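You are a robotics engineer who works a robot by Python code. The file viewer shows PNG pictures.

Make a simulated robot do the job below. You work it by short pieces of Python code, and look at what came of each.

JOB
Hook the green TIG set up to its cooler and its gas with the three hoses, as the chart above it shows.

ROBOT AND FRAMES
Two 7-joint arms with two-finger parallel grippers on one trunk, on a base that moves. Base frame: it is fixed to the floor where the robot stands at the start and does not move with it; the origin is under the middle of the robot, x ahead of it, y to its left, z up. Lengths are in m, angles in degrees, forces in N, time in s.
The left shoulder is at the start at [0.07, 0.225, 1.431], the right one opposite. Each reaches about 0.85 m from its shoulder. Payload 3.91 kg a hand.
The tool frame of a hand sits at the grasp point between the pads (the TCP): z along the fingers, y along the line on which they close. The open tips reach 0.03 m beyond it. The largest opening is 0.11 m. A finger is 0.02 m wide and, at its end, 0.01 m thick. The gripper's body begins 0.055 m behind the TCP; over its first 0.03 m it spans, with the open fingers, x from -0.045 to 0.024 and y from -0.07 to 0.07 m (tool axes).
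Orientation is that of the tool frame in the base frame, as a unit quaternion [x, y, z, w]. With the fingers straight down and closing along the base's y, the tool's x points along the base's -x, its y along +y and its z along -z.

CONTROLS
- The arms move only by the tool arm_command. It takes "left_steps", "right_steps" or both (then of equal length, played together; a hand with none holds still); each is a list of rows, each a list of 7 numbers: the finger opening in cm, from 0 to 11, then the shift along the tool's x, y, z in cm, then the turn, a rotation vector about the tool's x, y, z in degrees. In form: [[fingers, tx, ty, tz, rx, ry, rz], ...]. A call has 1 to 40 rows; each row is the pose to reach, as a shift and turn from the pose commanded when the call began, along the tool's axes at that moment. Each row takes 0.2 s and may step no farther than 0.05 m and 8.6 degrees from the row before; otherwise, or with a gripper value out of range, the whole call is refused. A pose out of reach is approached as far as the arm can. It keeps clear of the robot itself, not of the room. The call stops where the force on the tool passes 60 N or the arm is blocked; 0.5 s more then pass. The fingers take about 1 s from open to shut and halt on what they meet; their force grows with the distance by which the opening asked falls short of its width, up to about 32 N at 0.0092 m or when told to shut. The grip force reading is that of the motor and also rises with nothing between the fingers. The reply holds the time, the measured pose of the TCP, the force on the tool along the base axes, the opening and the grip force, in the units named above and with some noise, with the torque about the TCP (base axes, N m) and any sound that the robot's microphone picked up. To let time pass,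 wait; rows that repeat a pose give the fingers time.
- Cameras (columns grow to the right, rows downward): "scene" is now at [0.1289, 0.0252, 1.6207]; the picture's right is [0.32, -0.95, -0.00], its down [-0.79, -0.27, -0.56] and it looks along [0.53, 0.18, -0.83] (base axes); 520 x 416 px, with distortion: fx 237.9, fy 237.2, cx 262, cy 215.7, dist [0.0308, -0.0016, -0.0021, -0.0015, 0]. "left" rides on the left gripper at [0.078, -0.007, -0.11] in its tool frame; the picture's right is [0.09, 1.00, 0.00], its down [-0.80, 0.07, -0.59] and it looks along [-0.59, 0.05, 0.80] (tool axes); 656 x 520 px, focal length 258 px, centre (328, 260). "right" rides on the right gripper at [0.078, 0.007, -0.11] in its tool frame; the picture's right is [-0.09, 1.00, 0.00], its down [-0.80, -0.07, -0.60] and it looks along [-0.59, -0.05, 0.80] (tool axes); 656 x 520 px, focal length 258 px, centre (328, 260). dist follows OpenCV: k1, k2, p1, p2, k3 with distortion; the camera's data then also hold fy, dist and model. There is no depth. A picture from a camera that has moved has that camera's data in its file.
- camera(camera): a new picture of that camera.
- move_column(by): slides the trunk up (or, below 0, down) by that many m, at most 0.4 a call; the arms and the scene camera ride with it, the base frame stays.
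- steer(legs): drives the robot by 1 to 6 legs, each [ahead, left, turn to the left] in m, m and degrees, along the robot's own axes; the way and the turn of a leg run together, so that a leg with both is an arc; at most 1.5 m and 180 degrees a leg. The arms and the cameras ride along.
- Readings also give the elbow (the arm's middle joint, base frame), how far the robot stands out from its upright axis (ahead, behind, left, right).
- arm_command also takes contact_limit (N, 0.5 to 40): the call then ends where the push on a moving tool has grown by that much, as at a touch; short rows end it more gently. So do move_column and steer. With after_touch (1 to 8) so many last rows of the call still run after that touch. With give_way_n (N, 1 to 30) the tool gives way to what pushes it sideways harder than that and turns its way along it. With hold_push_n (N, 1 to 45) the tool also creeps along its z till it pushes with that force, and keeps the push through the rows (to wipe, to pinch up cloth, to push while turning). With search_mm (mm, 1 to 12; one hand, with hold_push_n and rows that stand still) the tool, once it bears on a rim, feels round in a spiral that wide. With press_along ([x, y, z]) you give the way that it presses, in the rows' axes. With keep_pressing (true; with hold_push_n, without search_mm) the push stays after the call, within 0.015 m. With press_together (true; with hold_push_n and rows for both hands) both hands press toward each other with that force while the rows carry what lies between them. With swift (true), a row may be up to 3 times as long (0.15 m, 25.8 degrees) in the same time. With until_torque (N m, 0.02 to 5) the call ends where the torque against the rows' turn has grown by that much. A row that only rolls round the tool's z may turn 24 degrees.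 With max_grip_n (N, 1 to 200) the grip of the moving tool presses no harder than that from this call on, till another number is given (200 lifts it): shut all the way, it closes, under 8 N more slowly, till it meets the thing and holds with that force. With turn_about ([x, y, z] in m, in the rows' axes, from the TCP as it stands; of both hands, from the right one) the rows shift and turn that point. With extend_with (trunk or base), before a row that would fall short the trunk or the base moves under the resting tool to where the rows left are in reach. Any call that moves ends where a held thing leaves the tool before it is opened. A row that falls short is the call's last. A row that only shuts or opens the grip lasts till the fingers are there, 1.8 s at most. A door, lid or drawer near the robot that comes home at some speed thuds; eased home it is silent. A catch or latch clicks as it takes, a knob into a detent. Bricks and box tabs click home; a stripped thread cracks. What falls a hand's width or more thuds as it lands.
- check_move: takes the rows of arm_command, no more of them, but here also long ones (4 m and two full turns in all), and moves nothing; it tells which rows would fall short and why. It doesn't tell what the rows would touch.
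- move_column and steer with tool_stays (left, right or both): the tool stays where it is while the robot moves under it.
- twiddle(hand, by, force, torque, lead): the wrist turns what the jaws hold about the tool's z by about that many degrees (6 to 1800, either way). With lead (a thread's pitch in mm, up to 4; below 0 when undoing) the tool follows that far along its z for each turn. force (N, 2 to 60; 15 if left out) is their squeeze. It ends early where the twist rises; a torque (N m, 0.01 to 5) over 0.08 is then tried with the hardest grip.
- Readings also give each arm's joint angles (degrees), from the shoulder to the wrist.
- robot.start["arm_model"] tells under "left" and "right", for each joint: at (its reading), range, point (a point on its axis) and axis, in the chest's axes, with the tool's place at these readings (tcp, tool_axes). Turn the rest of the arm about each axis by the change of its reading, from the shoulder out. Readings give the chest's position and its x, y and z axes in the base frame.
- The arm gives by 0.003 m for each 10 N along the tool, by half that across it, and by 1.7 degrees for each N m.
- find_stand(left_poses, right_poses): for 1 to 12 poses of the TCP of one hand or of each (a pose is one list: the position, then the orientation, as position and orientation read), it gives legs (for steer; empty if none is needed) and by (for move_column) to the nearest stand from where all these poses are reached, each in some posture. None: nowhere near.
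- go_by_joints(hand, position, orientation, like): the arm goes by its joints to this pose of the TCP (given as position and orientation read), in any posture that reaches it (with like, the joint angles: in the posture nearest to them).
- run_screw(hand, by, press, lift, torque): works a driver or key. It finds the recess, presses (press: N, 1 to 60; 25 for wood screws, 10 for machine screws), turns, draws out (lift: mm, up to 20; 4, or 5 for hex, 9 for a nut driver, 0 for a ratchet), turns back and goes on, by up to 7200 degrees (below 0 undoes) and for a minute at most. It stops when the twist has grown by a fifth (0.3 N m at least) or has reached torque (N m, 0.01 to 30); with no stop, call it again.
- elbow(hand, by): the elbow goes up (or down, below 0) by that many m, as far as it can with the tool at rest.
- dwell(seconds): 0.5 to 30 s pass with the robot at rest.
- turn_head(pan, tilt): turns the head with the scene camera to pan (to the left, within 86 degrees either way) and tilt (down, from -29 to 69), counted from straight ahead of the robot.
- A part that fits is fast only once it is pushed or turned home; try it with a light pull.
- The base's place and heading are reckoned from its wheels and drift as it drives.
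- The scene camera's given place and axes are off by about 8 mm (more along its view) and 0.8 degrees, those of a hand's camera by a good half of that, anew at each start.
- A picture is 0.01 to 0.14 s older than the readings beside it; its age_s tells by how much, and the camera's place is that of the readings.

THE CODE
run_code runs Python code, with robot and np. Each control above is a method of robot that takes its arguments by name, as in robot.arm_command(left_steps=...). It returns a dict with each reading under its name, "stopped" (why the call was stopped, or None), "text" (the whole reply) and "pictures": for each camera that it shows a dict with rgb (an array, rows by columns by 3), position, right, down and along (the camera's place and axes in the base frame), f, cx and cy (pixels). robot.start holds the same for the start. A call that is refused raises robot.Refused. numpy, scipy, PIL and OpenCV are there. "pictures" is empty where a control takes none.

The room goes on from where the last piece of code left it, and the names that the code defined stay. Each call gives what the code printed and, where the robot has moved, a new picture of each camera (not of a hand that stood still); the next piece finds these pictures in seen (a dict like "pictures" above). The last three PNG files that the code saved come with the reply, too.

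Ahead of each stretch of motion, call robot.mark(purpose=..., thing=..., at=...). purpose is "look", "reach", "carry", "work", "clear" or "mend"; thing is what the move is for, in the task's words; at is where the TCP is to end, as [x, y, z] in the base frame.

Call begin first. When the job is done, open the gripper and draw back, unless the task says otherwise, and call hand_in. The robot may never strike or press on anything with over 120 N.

Request:
begin()

```text
The code runs in /workdir/runs/start0.
clock: 0.0
left_position: [0.4286, 0.3629, 1.1666]
left_orientation: [-0.001, 1.0, 0.0, 0.0]
left_wrist_force: [-0.5, -0.4, -0.2]
left_wrist_torque: [-0.03, 0.01, 0.05]
left_opening: 0.1098
left_grip_force: 0.1
left_joint angles: [-40.6, 118.8, 27.7, 111.1, -66.8, 14.1, 130.6]
left_elbow: [0.1839, 0.4836, 1.5382]
right_position: [0.5139, -0.4425, 1.0657]
right_orientation: [0.0, 1.0, 0.0, -0.001]
right_wrist_force: [-0.3, 0.6, -0.2]
right_wrist_torque: [-0.01, 0.0, 0.0]
right_opening: 0.1099
right_grip_force: 0.1
right_joint angles: [21.4, 14.4, 16.5, 82.4, 22.4, -108.4, -42.1]
right_elbow: [0.193, -0.3027, 1.1671]
trunk travel left (down, up): [-0.926, 0.014]
robot x, y, heading: [0.0022, 0.0005, -0.0]
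stands out: [0.566, 0.265, 0.564, 0.514]
chest position: [0.0052, -0.0006, 1.4311]
chest axes: [[1.0, 0.0, -0.0037], [0.0, 1.0, -0.0003], [0.0037, 0.0003, 1.0]]
head pan, tilt: [18.7, 56.0]
at 0 s; pictures: scene, right, left
```

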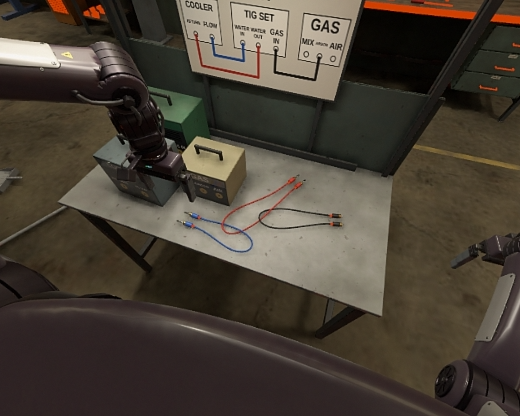

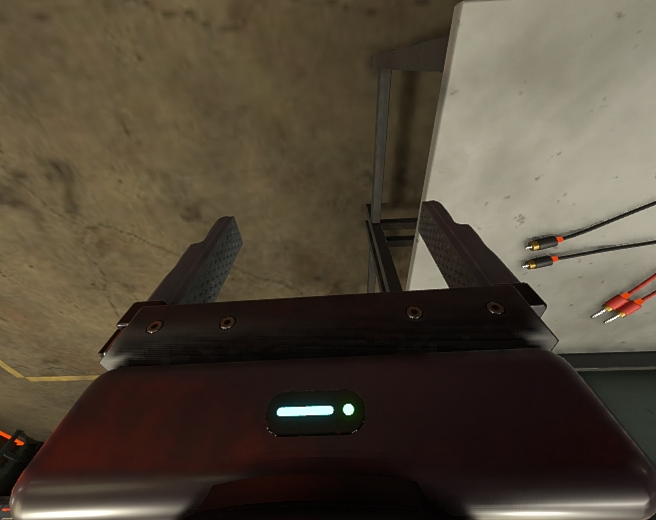

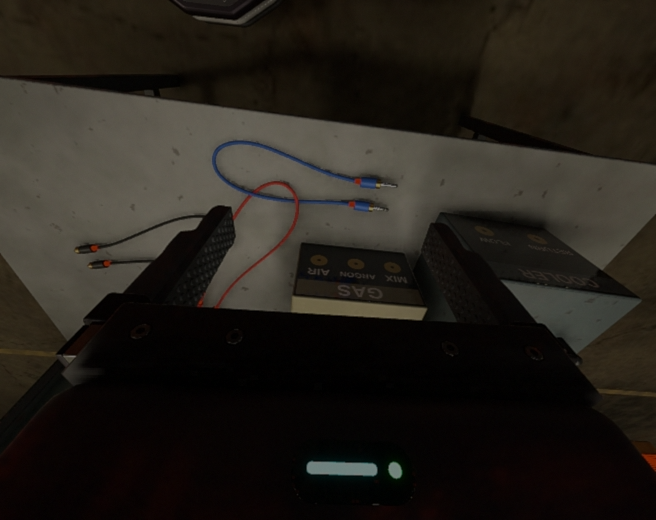

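```python
import numpy as np, cv2, pickle
from PIL import Image
st=robot.start
print(st.keys())
for k,v in st['pictures'].items():
    print(k,{a:b for a,b in v.items() if a!='rgb'})
print(st['arm_model'])
def crop(img,x0,y0,x1,y1,s,name,gain=1.0):
    c=img[y0:y1,x0:x1]
    c=cv2.resize(c,None,fx=s,fy=s,interpolation=cv2.INTER_CUBIC)
    if gain!=1.0: c=np.clip(c.astype(float)*gain,0,255).astype(np.uint8)
    Image.fromarray(c).save(name)
p=st['pictures']
crop(p['scene']['rgb'],170,0,380,120,5,'a.png')
crop(p['scene']['rgb'],60,80,360,270,4,'b.png',1.3)
crop(p['left']['rgb'],180,120,656,350,3,'c.png',2)
```

```text
dict_keys(['stopped', 'text', 'clock', 'left_position', 'left_orientation', 'left_wrist_force', 'left_wrist_torque', 'left_opening', 'left_grip_force', 'left_joint angles', 'left_elbow', 'right_position', 'right_orientation', 'right_wrist_force', 'right_wrist_torque', 'right_opening', 'right_grip_force', 'right_joint angles', 'right_elbow', 'trunk travel left (down, up)', 'robot x, y, heading', 'stands out', 'chest position', 'chest axes', 'head pan, tilt', 'pictures', 'arm_model'])
scene {'position': array([0.1289, 0.0252, 1.6207]), 'right': array([ 3.206e-01, -9.472e-01, -9.000e-04]), 'down': array([-0.7875, -0.266 , -0.556 ]), 'along': array([ 0.5265,  0.1789, -0.8312]), 'f': 237.9, 'cx': 262.0, 'cy': 215.7, 'fy': 237.2, 'dist': array([ 0.0308, -0.0016, -0.0021, -0.0015,  0.    ]), 'model': 'radial', 'age_s': 0.03}
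right {'position': array([ 0.4347, -0.4363,  1.1758]), 'right': array([ 0.087 ,  0.9962, -0.0015]), 'down': array([ 0.8018, -0.0692,  0.5936]), 'along': array([ 0.5912, -0.0529, -0.8047]), 'f': 258.0, 'cx': 328.0, 'cy': 260.0, 'age_s': 0.03}
left {'position': array([0.3518, 0.3555, 1.2778]), 'right': array([-0.0883,  0.996 , -0.0011]), 'down': array([0.8007, 0.0717, 0.5948]), 'along': array([ 0.5925,  0.0516, -0.8039]), 'f': 258.0, 'cx': 328.0, 'cy': 260.0, 'age_s': 0.034}
{'left': {'at': [-40.56, 118.81, 27.73, 111.14, -66.79, 14.11, 130.58], 'range': [[-66.0, 170.0], [-23.0, 147.0], [-147.0, 147.0], [2.0, 144.0], [-84.0, 84.0], [-115.0, 115.0], [-172.0, 172.0]], 'point': [[0.0646, 0.1545, 0.0005], [0.0646, 0.2245, 0.0005], [0.0927, 0.3034, 0.0336], [0.177, 0.4829, 0.1055], [0.407, 0.348, 0.003], [0.4194, 0.3619, -0.0697], [0.4198, 0.3619, -0.1247]], 'axis': [[0.0, -1.0, -0.0003], [0.7621, 0.0002, -0.6474], [-0.312, -0.8761, -0.3676], [-0.1476, 0.4269, -0.8922], [-0.6295, -0.7363, -0.2482], [-0.7593, 0.6507, -0.0048], [-0.0067, -0.0003, 1.0]], 'slides': [False, False, False, False, False, False, False], 'tcp': [0.4207, 0.362, -0.2597], 'tool_axes': [[-1.0, 0.0003, -0.0067], [0.0003, 1.0, 0.0003], [0.0067, 0.0003, -1.0]]}, 'right': {'at': [21.4, 14.44, 16.47, 82.45, 22.42, -108.36, -42.09], 'range': [[-66.0, 170.0], [-23.0, 147.0], [-147.0, 147.0], [2.0, 144.0], [-84.0, 84.0], [-115.0, 115.0], [-172.0, 172.0]], 'point': [[0.0646, -0.1555, 0.0004], [0.0646, -0.2255, 0.0004], [0.0968, -0.2479, -0.0807], [0.189, -0.3057, -0.2614], [0.4517, -0.3968, -0.1957], [0.5043, -0.4445, -0.1718], [0.5047, -0.4445, -0.2268]], 'axis': [[0.0, -1.0, -0.0003], [-0.9297, 0.0001, -0.3684], [0.3567, -0.2491, -0.9004], [-0.3516, -0.9287, 0.1176], [0.2399, -0.2108, -0.9476], [-0.6702, -0.7422,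 -0.0045], [0.0064, 0.0003, -1.0]], 'slides': [False, False, False, False, False, False, False], 'tcp': [0.5056, -0.4445, -0.3618], 'tool_axes': [[-1.0, -0.0001, -0.0064], [-0.0001, 1.0, 0.0003], [0.0064, 0.0003, -1.0]]}}
at 0 s; pictures: a.png, b.png, c.png
```

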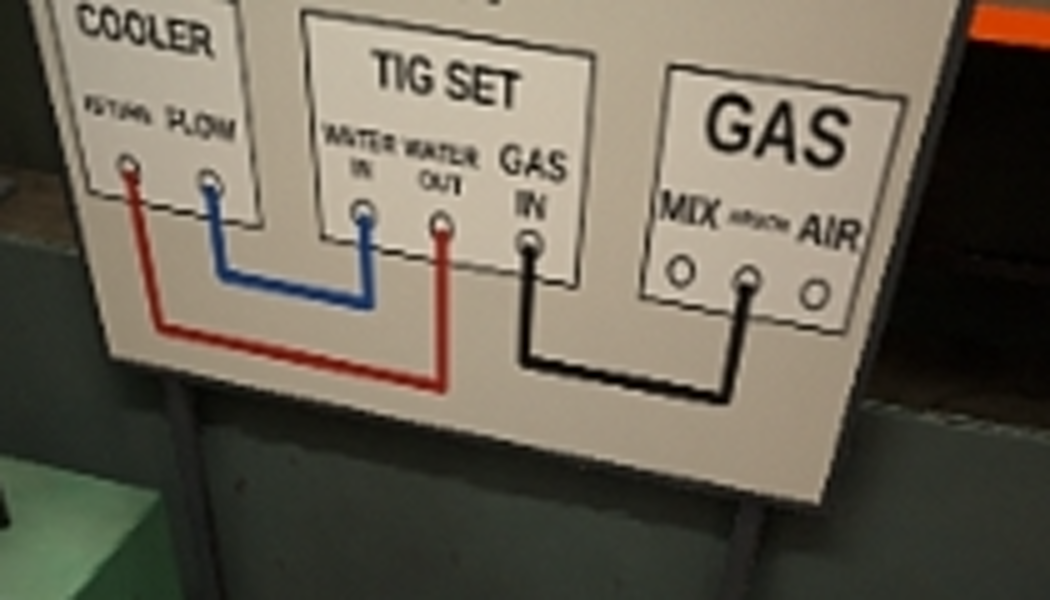

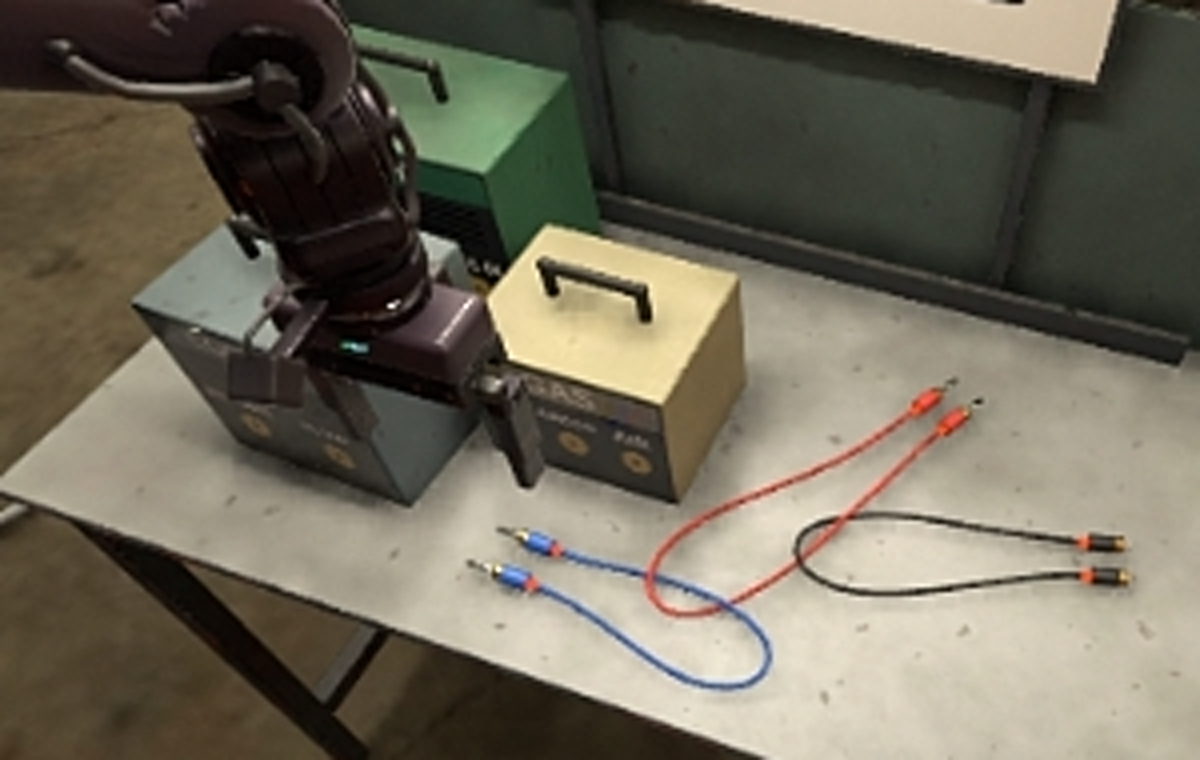

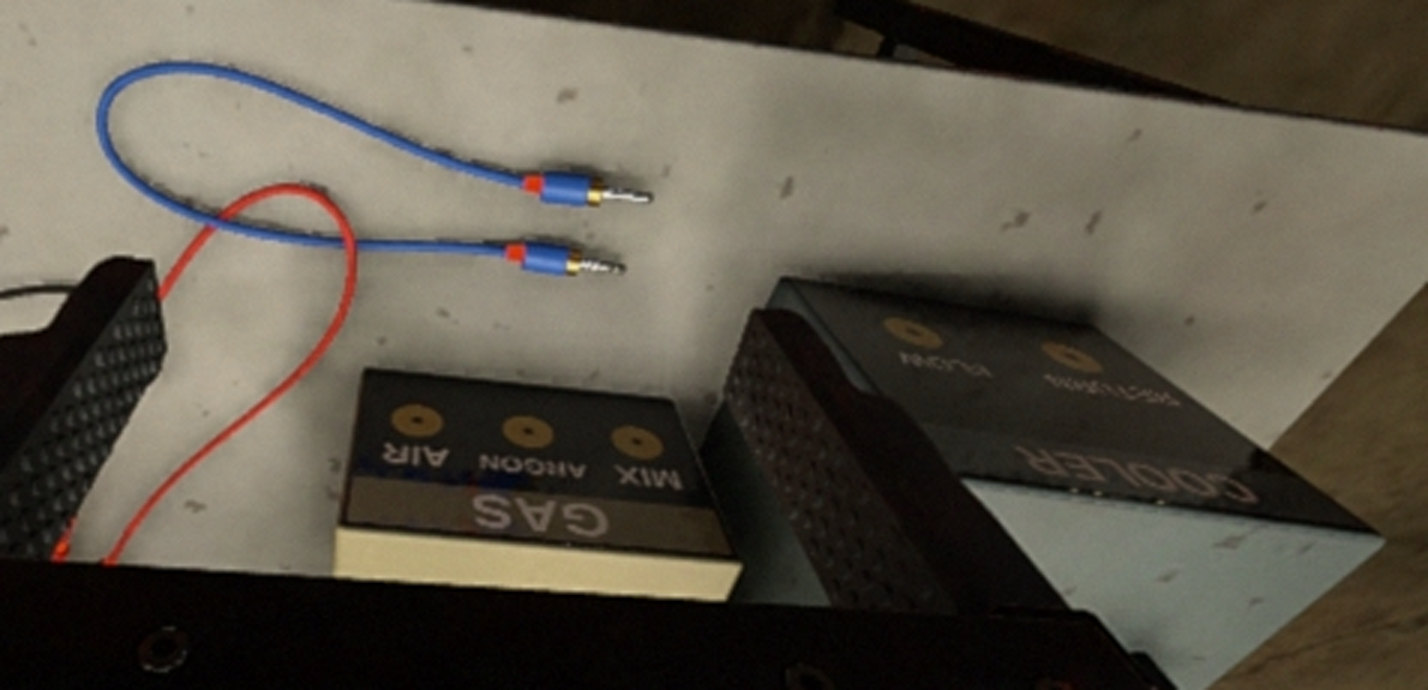

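```python
from scipy.spatial.transform import Rotation as R
np.set_printoptions(precision=4,suppress=True)
def ray(c,u,v):
    if 'dist' in c:
        K=np.array([[c['f'],0,c['cx']],[0,c['fy'],c['cy']],[0,0,1]])
        x,y=cv2.undistortPoints(np.array([[[u,v]]],float),K,np.array(c['dist']))[0,0]
    else:
        x=(u-c['cx'])/c['f']; y=(v-c['cy'])/c['f']
    d=np.array(c['right'])*x+np.array(c['down'])*y+np.array(c['along'])
    return np.array(c['position']),d/np.linalg.norm(d)
def proj(c,P):
    P=np.atleast_2d(P)-np.array(c['position'])
    X=np.stack([P@np.array(c['right']),P@np.array(c['down']),P@np.array(c['along'])],1)
    if 'dist' in c:
        K=np.array([[c['f'],0,c['cx']],[0,c['fy'],c['cy']],[0,0,1]])
        return cv2.projectPoints(X,np.zeros(3),np.zeros(3),K,np.array(c['dist']))[0][:,0].squeeze()
    return np.stack([c['cx']+c['f']*X[:,0]/X[:,2],c['cy']+c['f']*X[:,1]/X[:,2]],1).squeeze()
def onz(c,u,v,z):
    o,d=ray(c,u,v); return o+d*(z-o[2])/d[2]
def tri(*obs):
    A=np.zeros((3,3));b=np.zeros(3);rs=[]
    for c,u,v in obs:
        o,d=ray(c,u,v);M=np.eye(3)-np.outer(d,d);A+=M;b+=M@o;rs.append((o,M))
    P=np.linalg.solve(A,b)
    return P,np.array([np.linalg.norm(M@(P-o)) for o,M in rs])
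S0,L0,R0=p['scene'],p['left'],p['right']
def cp(x,y,x0,y0,s): return (x0+(x+0.5)/s-0.5,y0+(y+0.5)/s-0.5)
sb=lambda x,y:(S0,*cp(x,y,60,80,4))
lc=lambda x,y:(L0,*cp(x,y,180,120,3))
print('blue1',tri(sb(515,577),lc(565,189)))
print('blue2',tri(sb(541,543),lc(546,259)))
print('air',tri(sb(637,462),lc(417,420)))
print('argon',tri(sb(573,443),lc(528,431)))
print('flow',tri(sb(339,457),lc(912,332)))
print('return',tri(sb(256,424),lc(1069,357)))
print('gas corner bottom',tri(sb(678,502),lc(364,368)))
print('gas corner top',tri(sb(665,404),lc(337,527)))
print('cooler corner bottom',tri(sb(410,504),lc(780,277)))
print('cooler corner top left',tri(sb(133,303),lc(1383,541)))
print('black1',tri(sb(1105,576),(L0,85,250),(R0,544,243)))
print('black2',tri(sb(1105,543),(L0,100,264),(R0,540,262)))
crop(R0['rgb'],480,180,656,340,6,'a.png')
crop(S0['rgb'],120,80,260,220,7,'b.png',1.5)
```

```text
blue1 (array([0.4892, 0.4341, 0.866 ]), array([0.0046, 0.0046]))
blue2 (array([0.5306, 0.4299, 0.8664]), array([0.004, 0.004]))
air (array([0.6154, 0.3621, 0.9161]), array([0.003, 0.003]))
argon (array([0.6122, 0.4257, 0.9233]), array([0.0031, 0.0031]))
flow (array([0.5248, 0.6141, 0.9296]), array([0.0055, 0.0055]))
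return (array([0.6707, 0.9523, 0.6818]), array([0.0032, 0.0032]))
gas corner bottom (array([0.6171, 0.3274, 0.864 ]), array([0.0023, 0.0023]))
gas corner top (array([0.6229, 0.3254, 1.0009]), array([0.002, 0.002]))
cooler corner bottom (array([0.5236, 0.5605, 0.8803]), array([0.0042, 0.0042]))
cooler corner top left (array([0.5624, 0.8033, 1.0256]), array([0.0043, 0.0043]))
black1 (array([ 0.6883, -0.1045,  0.8332]), array([0.015 , 0.0131, 0.0098]))
black2 (array([ 0.728 , -0.0959,  0.8306]), array([0.0122, 0.0105, 0.0078]))
at 0 s; pictures: a.png, b.png
```

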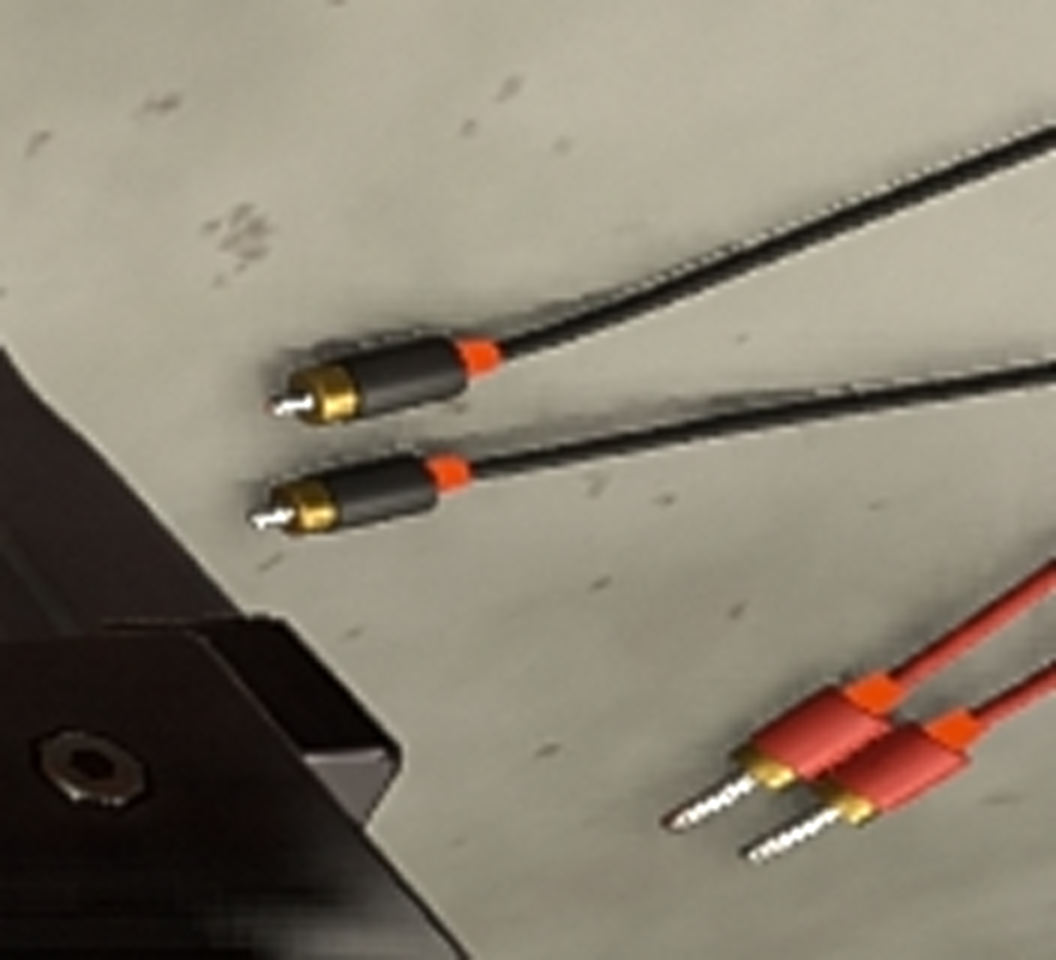

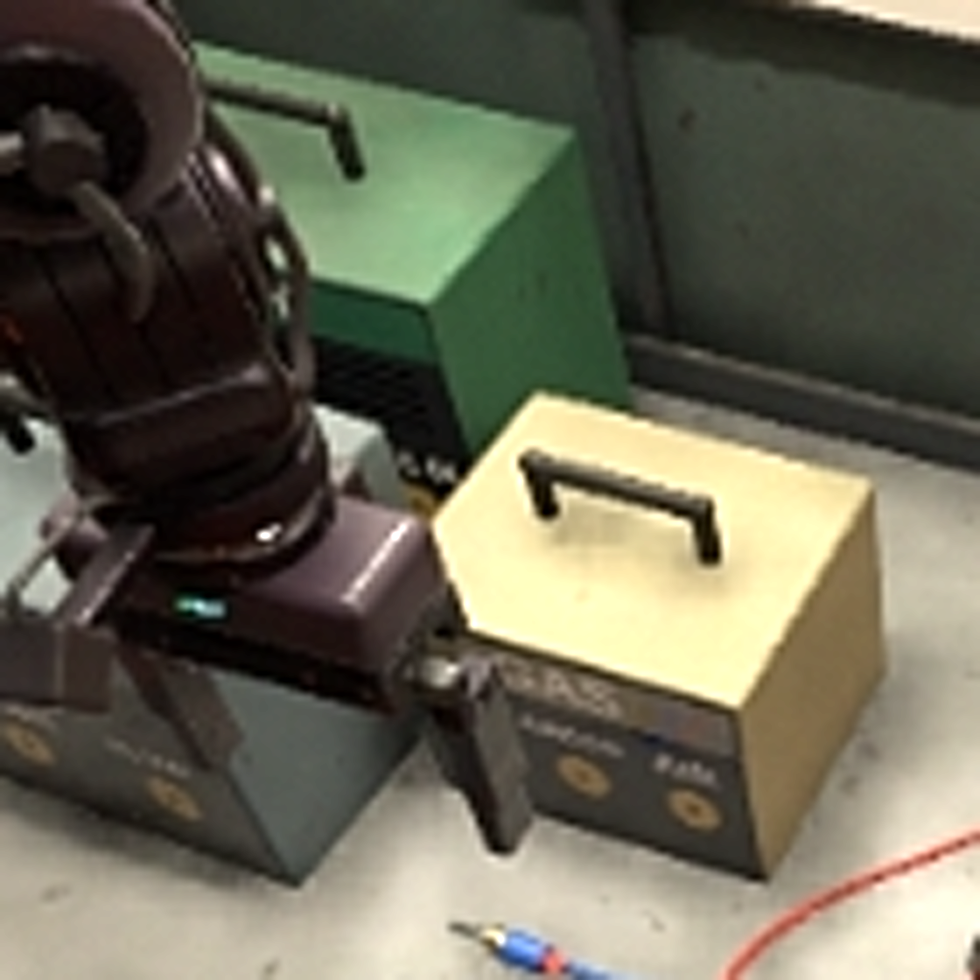

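```python
robot.mark(purpose="look",thing="chart",at=list(st['left_position']))
r=robot.turn_head(pan=22,tilt=30)
print(r['text'])
S1=robot.camera(camera="scene")['pictures']['scene']
crop(S1['rgb'],150,20,400,240,4,'a.png',1.2)
```

```text
clock: 1.3
left_position: [0.4302, 0.3626, 1.1675]
left_orientation: [-0.001, 1.0, 0.0, -0.001]
left_wrist_force: [-0.1, -0.9, -0.3]
left_wrist_torque: [0.03, 0.02, 0.01]
left_opening: 0.1098
left_grip_force: 0.0
left_joint angles: [-40.7, 119.0, 27.8, 111.0, -66.8, 14.3, 130.6]
left_elbow: [0.1819, 0.4855, 1.5339]
right_position: [0.5143, -0.4426, 1.0661]
right_orientation: [0.0, 1.0, 0.0, -0.001]
right_wrist_force: [-0.5, 1.3, 0.7]
right_wrist_torque: [0.0, -0.01, -0.01]
right_opening: 0.1099
right_grip_force: 0.0
right_joint angles: [21.5, 14.5, 16.4, 82.4, 22.4, -108.4, -42.0]
right_elbow: [0.1937, -0.304, 1.1712]
trunk travel left (down, up): [-0.926, 0.014]
robot x, y, heading: [0.0022, 0.0005, -0.0]
stands out: [0.567, 0.265, 0.563, 0.514]
chest position: [0.0053, -0.0006, 1.4311]
chest axes: [[1.0, 0.0, -0.0038], [0.0, 1.0, -0.0003], [0.0038, 0.0003, 1.0]]
head pan, tilt: [21.9, 30.1]
at 1 s; pictures: scene, a.png
```

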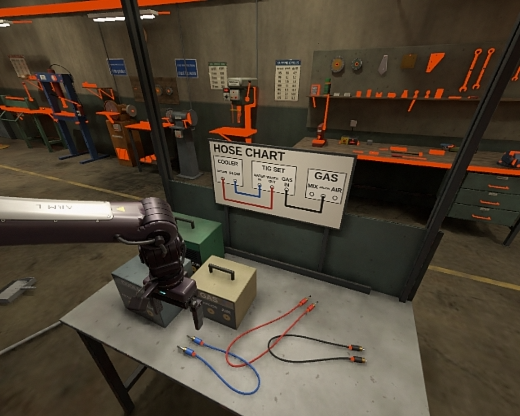

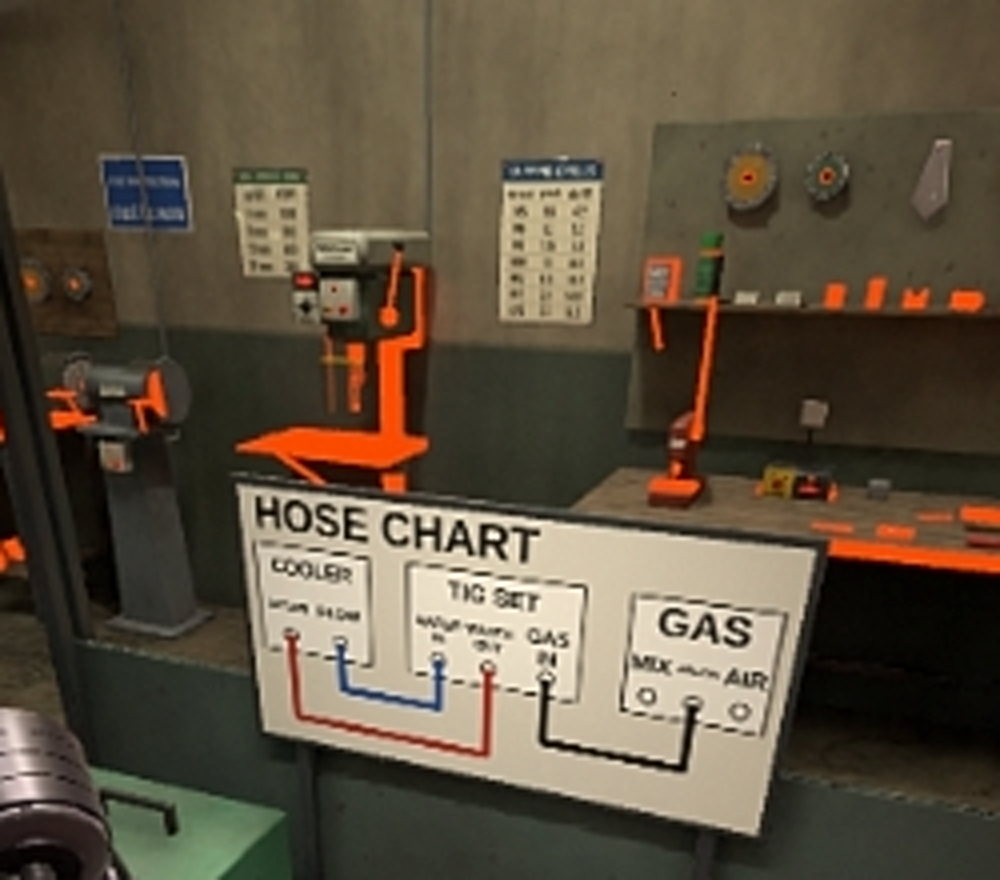

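```python
for z in (0.84,0.85,0.86):
    print(z)
    for n,(u,v) in dict(fl=(59,202),fr=(382,316),br=(393,176)).items(): print(n,onz(S0,u,v,z))
    for n,(u,v) in dict(a=(0,77),b=(656,165),c=(328,121)).items(): print('L',n,onz(L0,u,v,z))
    print('R',onz(R0,458,3,z),onz(R0,410,290,z))
    print('black S',onz(*sb(1105,576),z+.007),'R',onz(R0,544,243,z+.007),'L',onz(L0,85,250,z+.007))
    print('blue S',onz(*sb(515,577),z+.009),'L',onz(*lc(565,189),z+.009))
    print('red S',onz(*sb(953,421),z+.009),'R',onz(R0,616,302,z+.009))
sd=lambda x,y:(S0,*cp(x,y,120,80,7))
for z in (1.0,1.05,1.1): print('tig top',z,onz(*sd(430,303),z),onz(*sd(573,128),z))
for z in (1.0,1.02,1.04): print('cooler top back right',z,onz(*sd(378,420),z))
for z in (0.98,1.0,1.02): print('gas top',z,onz(*sd(740,710),z),onz(*sd(873,482),z),onz(*sd(540,395),z))
print('gas bot',onz(*sd(767,880),.85),onz(*sd(887,668),.85))
print('tig socket',onz(*sd(420,497),.92))
```

```text
0.84
fl [0.4245 0.984  0.84  ]
fr [ 0.3901 -0.2728  0.84  ]
br [ 1.0066 -0.2857  0.84  ]
L a [ 0.4007 -0.097   0.84  ]
L b [0.431  0.9075 0.84  ]
L c [0.4145 0.3606 0.84  ]
R [ 0.3954 -0.3118  0.84  ] [ 0.7595 -0.3197  0.84  ]
black S [ 0.6745 -0.0874  0.847 ] R [ 0.6725 -0.1306  0.847 ] L [ 0.688  -0.1083  0.847 ]
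blue S [0.4925 0.4442 0.849 ] L [0.4997 0.436  0.849 ]
red S [0.817  0.0971 0.849 ] R [0.8117 0.0462 0.849 ]
0.85
fl [0.4207 0.9717 0.85  ]
fr [ 0.3868 -0.269   0.85  ]
br [ 0.9953 -0.2817  0.85  ]
L a [ 0.3996 -0.0867  0.85  ]
L b [0.4292 0.8949 0.85  ]
L c [0.4131 0.3604 0.85  ]
R [ 0.3965 -0.3155  0.85  ] [ 0.7498 -0.3231  0.85  ]
black S [ 0.6674 -0.086   0.857 ] R [ 0.6653 -0.1399  0.857 ] L [ 0.6802 -0.0976  0.857 ]
blue S [0.4877 0.4388 0.859 ] L [0.4962 0.4342 0.859 ]
red S [0.8081 0.0961 0.859 ] R [0.8002 0.0314 0.859 ]
0.86
fl [0.4169 0.9594 0.86  ]
fr [ 0.3834 -0.2652  0.86  ]
br [ 0.9841 -0.2777  0.86  ]
L a [ 0.3985 -0.0763  0.86  ]
L b [0.4274 0.8823 0.86  ]
L c [0.4117 0.3603 0.86  ]
R [ 0.3977 -0.3192  0.86  ] [ 0.7402 -0.3266  0.86  ]
black S [ 0.6604 -0.0845  0.867 ] R [ 0.658  -0.1492  0.867 ] L [ 0.6724 -0.0868  0.867 ]
blue S [0.483  0.4334 0.869 ] L [0.4928 0.4323 0.869 ]
red S [0.7991 0.0952 0.869 ] R [0.7887 0.0167 0.869 ]
tig top 1.0 [0.8578 0.6304 1.    ] [1.0539 0.6335 1.    ]
tig top 1.05 [0.7991 0.5817 1.05  ] [0.9793 0.5845 1.05  ]
tig top 1.1 [0.7403 0.5329 1.1   ] [0.9048 0.5355 1.1   ]
cooler top back right 1.0 [0.7535 0.6054 1.    ]
cooler top back right 1.02 [0.7334 0.5867 1.02  ]
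cooler top back right 1.04 [0.7133 0.568  1.04  ]
gas top 0.98 [0.6347 0.3357 0.98  ] [0.818  0.3332 0.98  ] [0.8249 0.5462 0.98  ]
gas top 1.0 [0.6189 0.326  1.    ] [0.7965 0.3236 1.    ] [0.8032 0.5299 1.    ]
gas top 1.02 [0.6031 0.3163 1.02  ] [0.7749 0.314  1.02  ] [0.7814 0.5136 1.02  ]
gas bot [0.6226 0.332  0.85  ] [0.7993 0.3256 0.85  ]
tig socket [0.779  0.6196 0.92  ]
at 1 s; pictures: none, as the robot has not moved
```

```python
robot.mark(purpose="reach",thing="TIG set",at=[0.514,0.06,1.066])
r=robot.steer(legs=[[0.0,0.5,0]])
print(r['text'])
r=robot.turn_head(pan=3,tilt=50)
print(r['text'])
S2=robot.camera(camera="scene")['pictures']['scene']
L2=robot.camera(camera="left")['pictures']['left']
R2=robot.camera(camera="right")['pictures']['right']
crop(S2['rgb'],130,70,330,250,5,'a.png',1.4)
```

```text
clock: 4.8
left_position: [0.4366, 0.8609, 1.1684]
left_orientation: [0.007, 1.0, 0.0, 0.0]
left_wrist_force: [0.3, -0.1, -1.4]
left_wrist_torque: [0.0, 0.02, 0.02]
left_opening: 0.1098
left_grip_force: 0.1
left_joint angles: [-40.6, 118.9, 27.7, 111.1, -66.8, 14.2, 130.6]
left_elbow: [0.1931, 0.984, 1.5345]
right_position: [0.5095, 0.0533, 1.065]
right_orientation: [0.007, 1.0, 0.001, -0.001]
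right_wrist_force: [0.0, -0.2, 0.5]
right_wrist_torque: [0.02, -0.04, -0.02]
right_opening: 0.1099
right_grip_force: 0.0
right_joint angles: [21.4, 14.5, 16.4, 82.4, 22.4, -108.4, -42.0]
right_elbow: [0.19, 0.1951, 1.1703]
trunk travel left (down, up): [-0.926, 0.014]
robot x, y, heading: [-0.0006, 0.5011, -0.6]
stands out: [0.566, 0.265, 0.562, 0.515]
chest position: [0.0073, 0.5039, 1.43]
chest axes: [[0.9999, -0.0134, -0.0037], [0.0134, 0.9999, 0.0008], [0.0037, -0.0009, 1.0]]
head pan, tilt: [21.9, 30.1]
clock: 6.0
left_position: [0.4361, 0.8629, 1.1664]
left_orientation: [0.007, 1.0, 0.0, 0.0]
left_wrist_force: [-0.5, 0.5, -0.3]
left_wrist_torque: [0.01, -0.01, 0.0]
left_opening: 0.1098
left_grip_force: 0.1
left_joint angles: [-40.5, 118.9, 27.7, 111.1, -66.8, 14.2, 130.6]
left_elbow: [0.1931, 0.984, 1.5345]
right_position: [0.5092, 0.0545, 1.0653]
right_orientation: [0.007, 1.0, 0.001, -0.001]
right_wrist_force: [0.8, 0.8, 0.3]
right_wrist_torque: [0.01, 0.03, 0.01]
right_opening: 0.1099
right_grip_force: 0.1
right_joint angles: [21.4, 14.5, 16.4, 82.4, 22.4, -108.4, -42.0]
right_elbow: [0.1925, 0.1975, 1.1681]
trunk travel left (down, up): [-0.926, 0.014]
robot x, y, heading: [-0.0006, 0.5013, -0.6]
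stands out: [0.566, 0.265, 0.564, 0.514]
chest position: [0.0083, 0.5056, 1.4308]
chest axes: [[0.9999, -0.0134, -0.0037], [0.0134, 0.9999, -0.0003], [0.0037, 0.0003, 1.0]]
head pan, tilt: [2.9, 50.1]
at 6 s; pictures: scene, right, left, a.png
```

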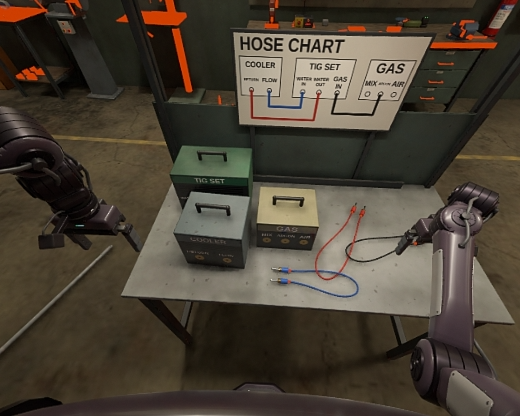

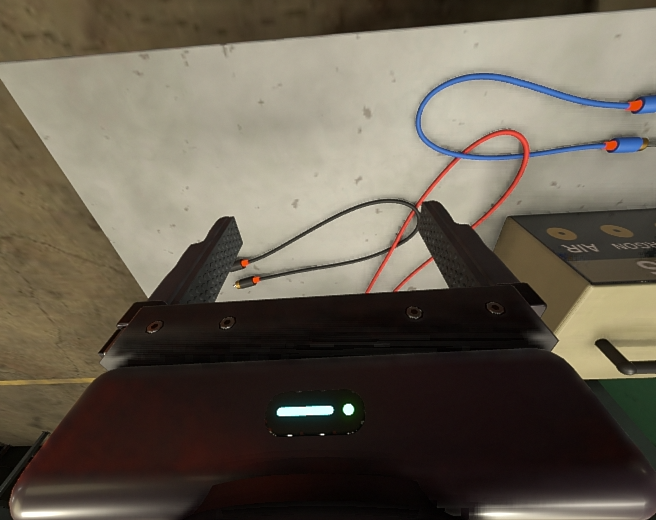

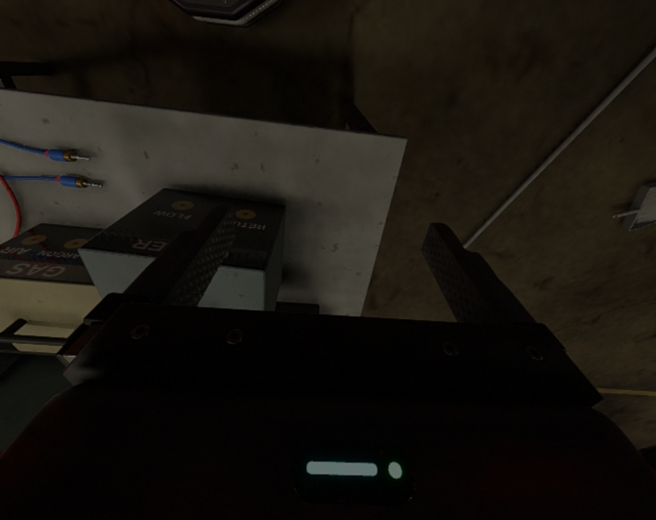

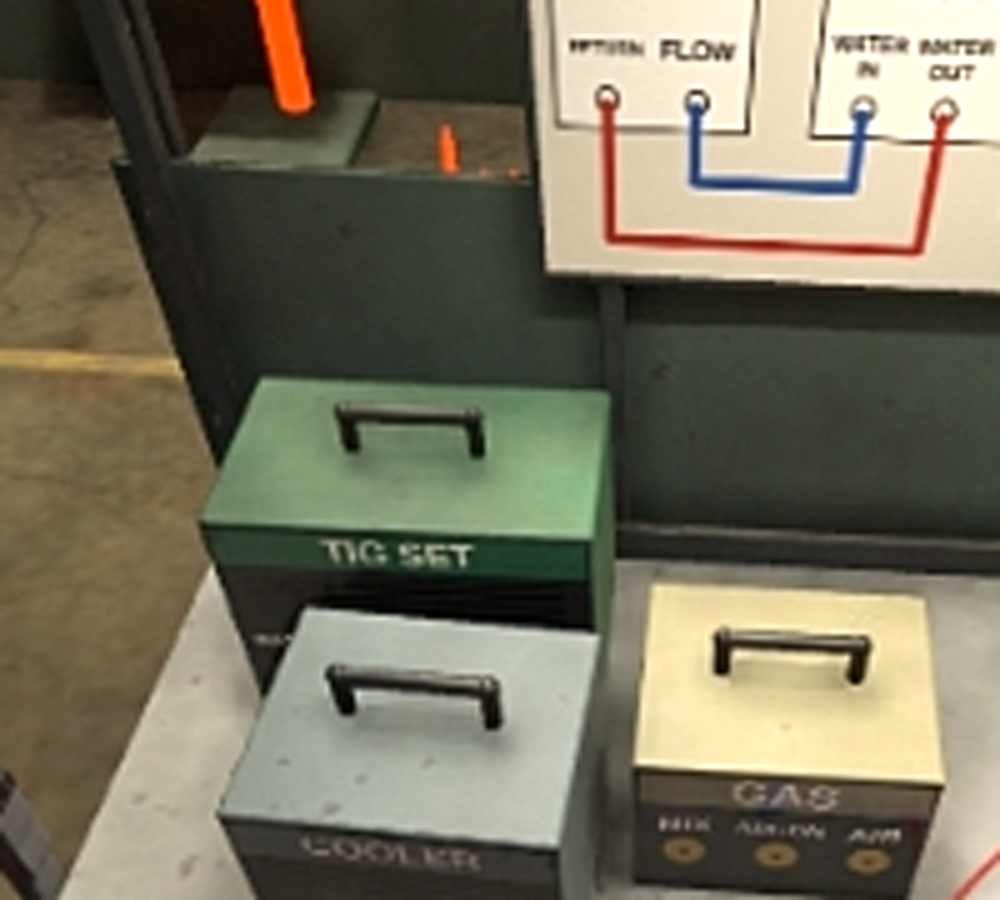

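```python
def avg(cam,n=6):
    ps=[robot.camera(camera=cam)['pictures'][cam] for _ in range(n)]
    c=dict(ps[-1]); c['rgb']=np.clip(np.mean([q['rgb'].astype(float) for q in ps],0)+0.5,0,255).astype(np.uint8)
    for k in ('position','right','down','along'): c[k]=np.mean([q[k] for q in ps],0)
    return c
S2=avg('scene');L2=avg('left');R2=avg('right')
def grid(c,x0,y0,x1,y1,s,name,gain=1.0,gamma=1.0,pts=None,step=10):
    im=c['rgb'][y0:y1,x0:x1]
    im=cv2.resize(im,None,fx=s,fy=s,interpolation=cv2.INTER_CUBIC).astype(float)
    im=np.clip(255*(np.clip(im*gain,0,255)/255)**gamma,0,255).astype(np.uint8).copy()
    for x in range((x0+step-1)//step*step,x1,step):
        X=int((x-x0+0.5)*s); cv2.line(im,(X,0),(X,8),(255,255,0),1); cv2.putText(im,str(x),(X-12,20),0,0.38,(255,255,0),1)
    for y in range((y0+step-1)//step*step,y1,step):
        Y=int((y-y0+0.5)*s); cv2.line(im,(0,Y),(8,Y),(255,255,0),1); cv2.putText(im,str(y),(10,Y+4),0,0.38,(255,255,0),1)
    if pts is not None:
        for u,v in np.atleast_2d(pts):
            cv2.drawMarker(im,(int((u-x0+0.5)*s),int((v-y0+0.5)*s)),(0,255,0),cv2.MARKER_CROSS,9,1)
    Image.fromarray(im).save(name)
grid(S2,160,135,330,295,6,'a.png',1.2,0.8)
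grid(L2,0,130,340,380,4,'b.png',2.0,0.7,step=20)
grid(S0,85,80,260,230,6,'c.png',1.2,0.8)
```

```text
at 6 s; pictures: a.png, b.png, c.png
```

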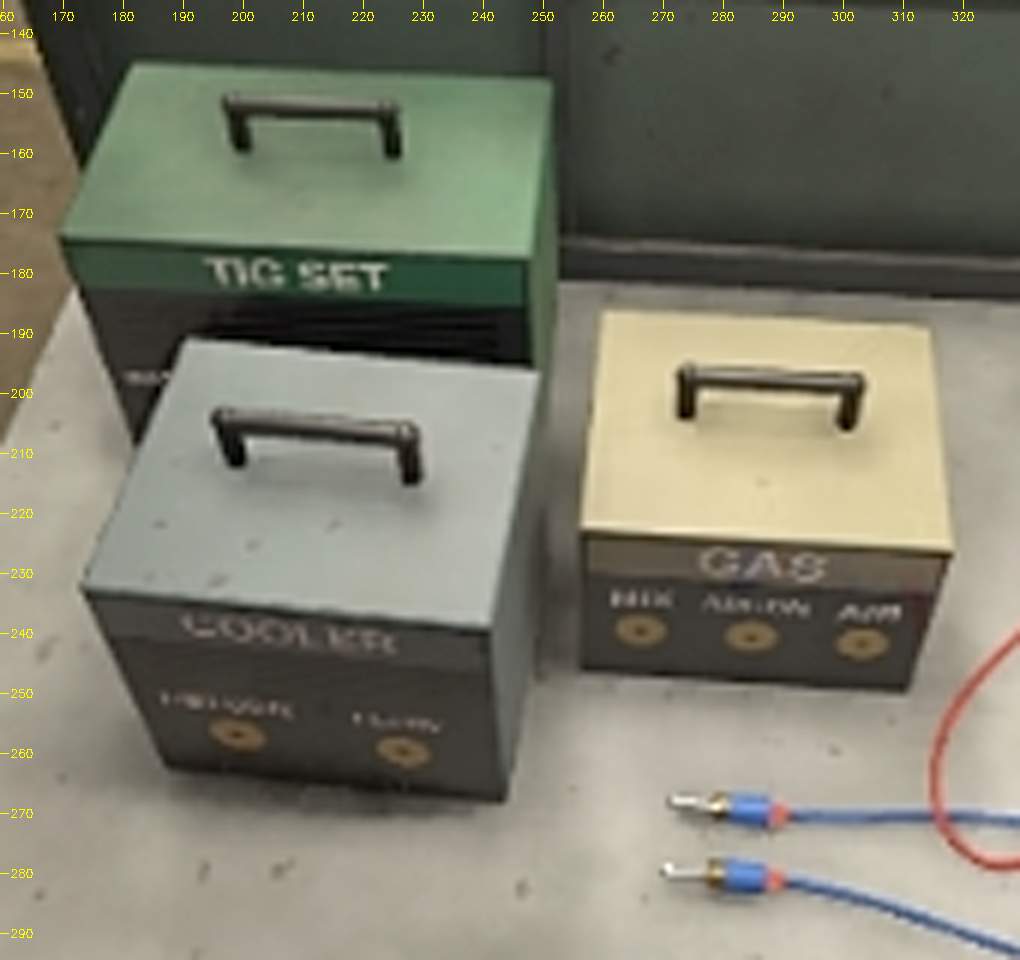

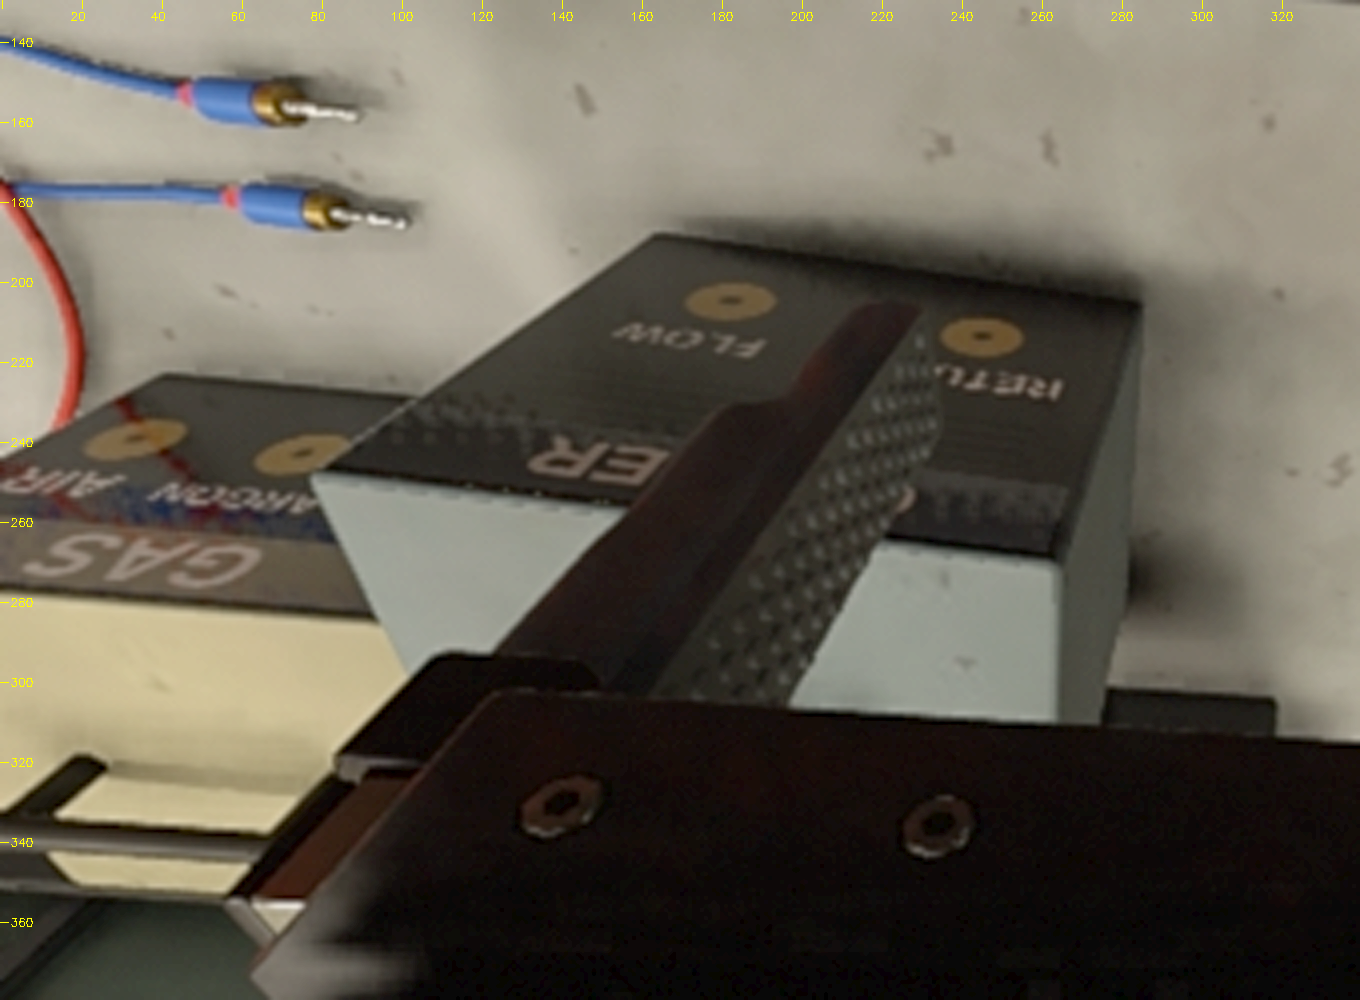

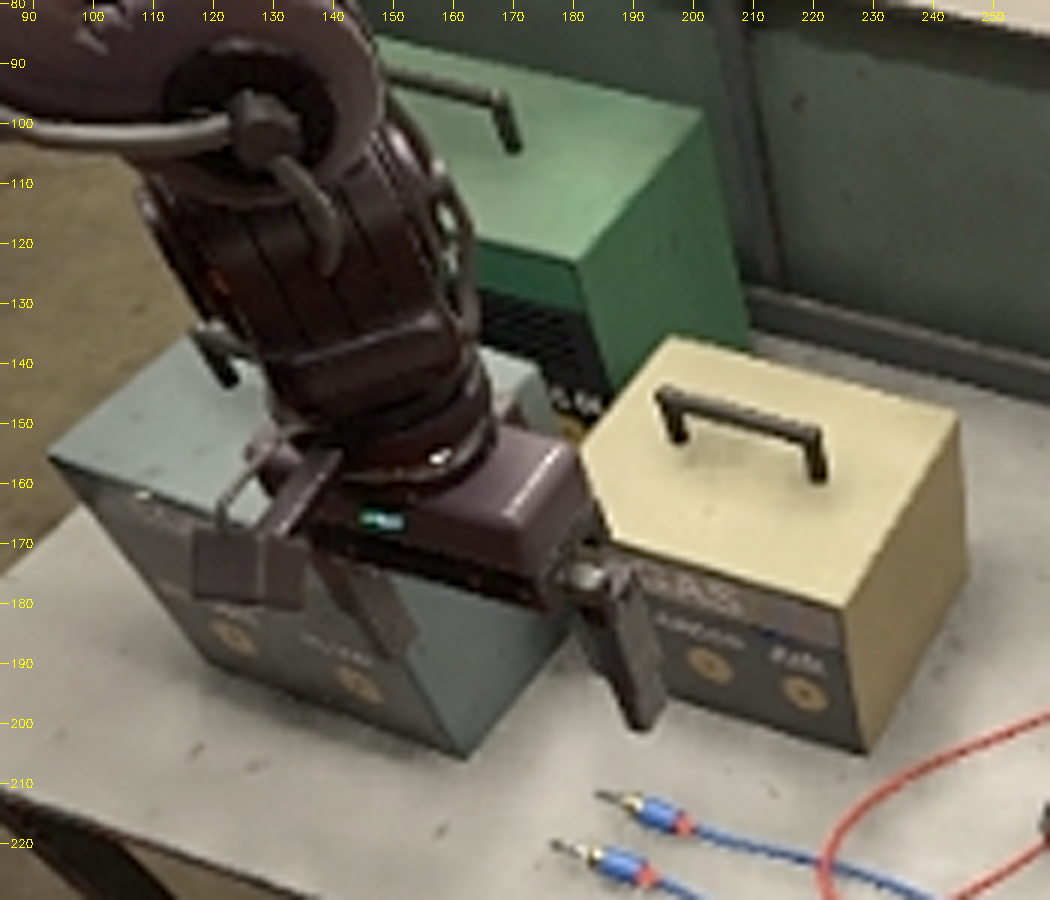

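```python
grid(R2,400,50,656,310,5,'a.png',1.0,1.0,step=20)
grid(R2,200,170,440,310,5,'b.png',1.0,1.0,step=20)
grid(S2,255,190,435,310,7,'c.png',1.1,0.9)
```

```text
at 6 s; pictures: a.png, b.png, c.png
```

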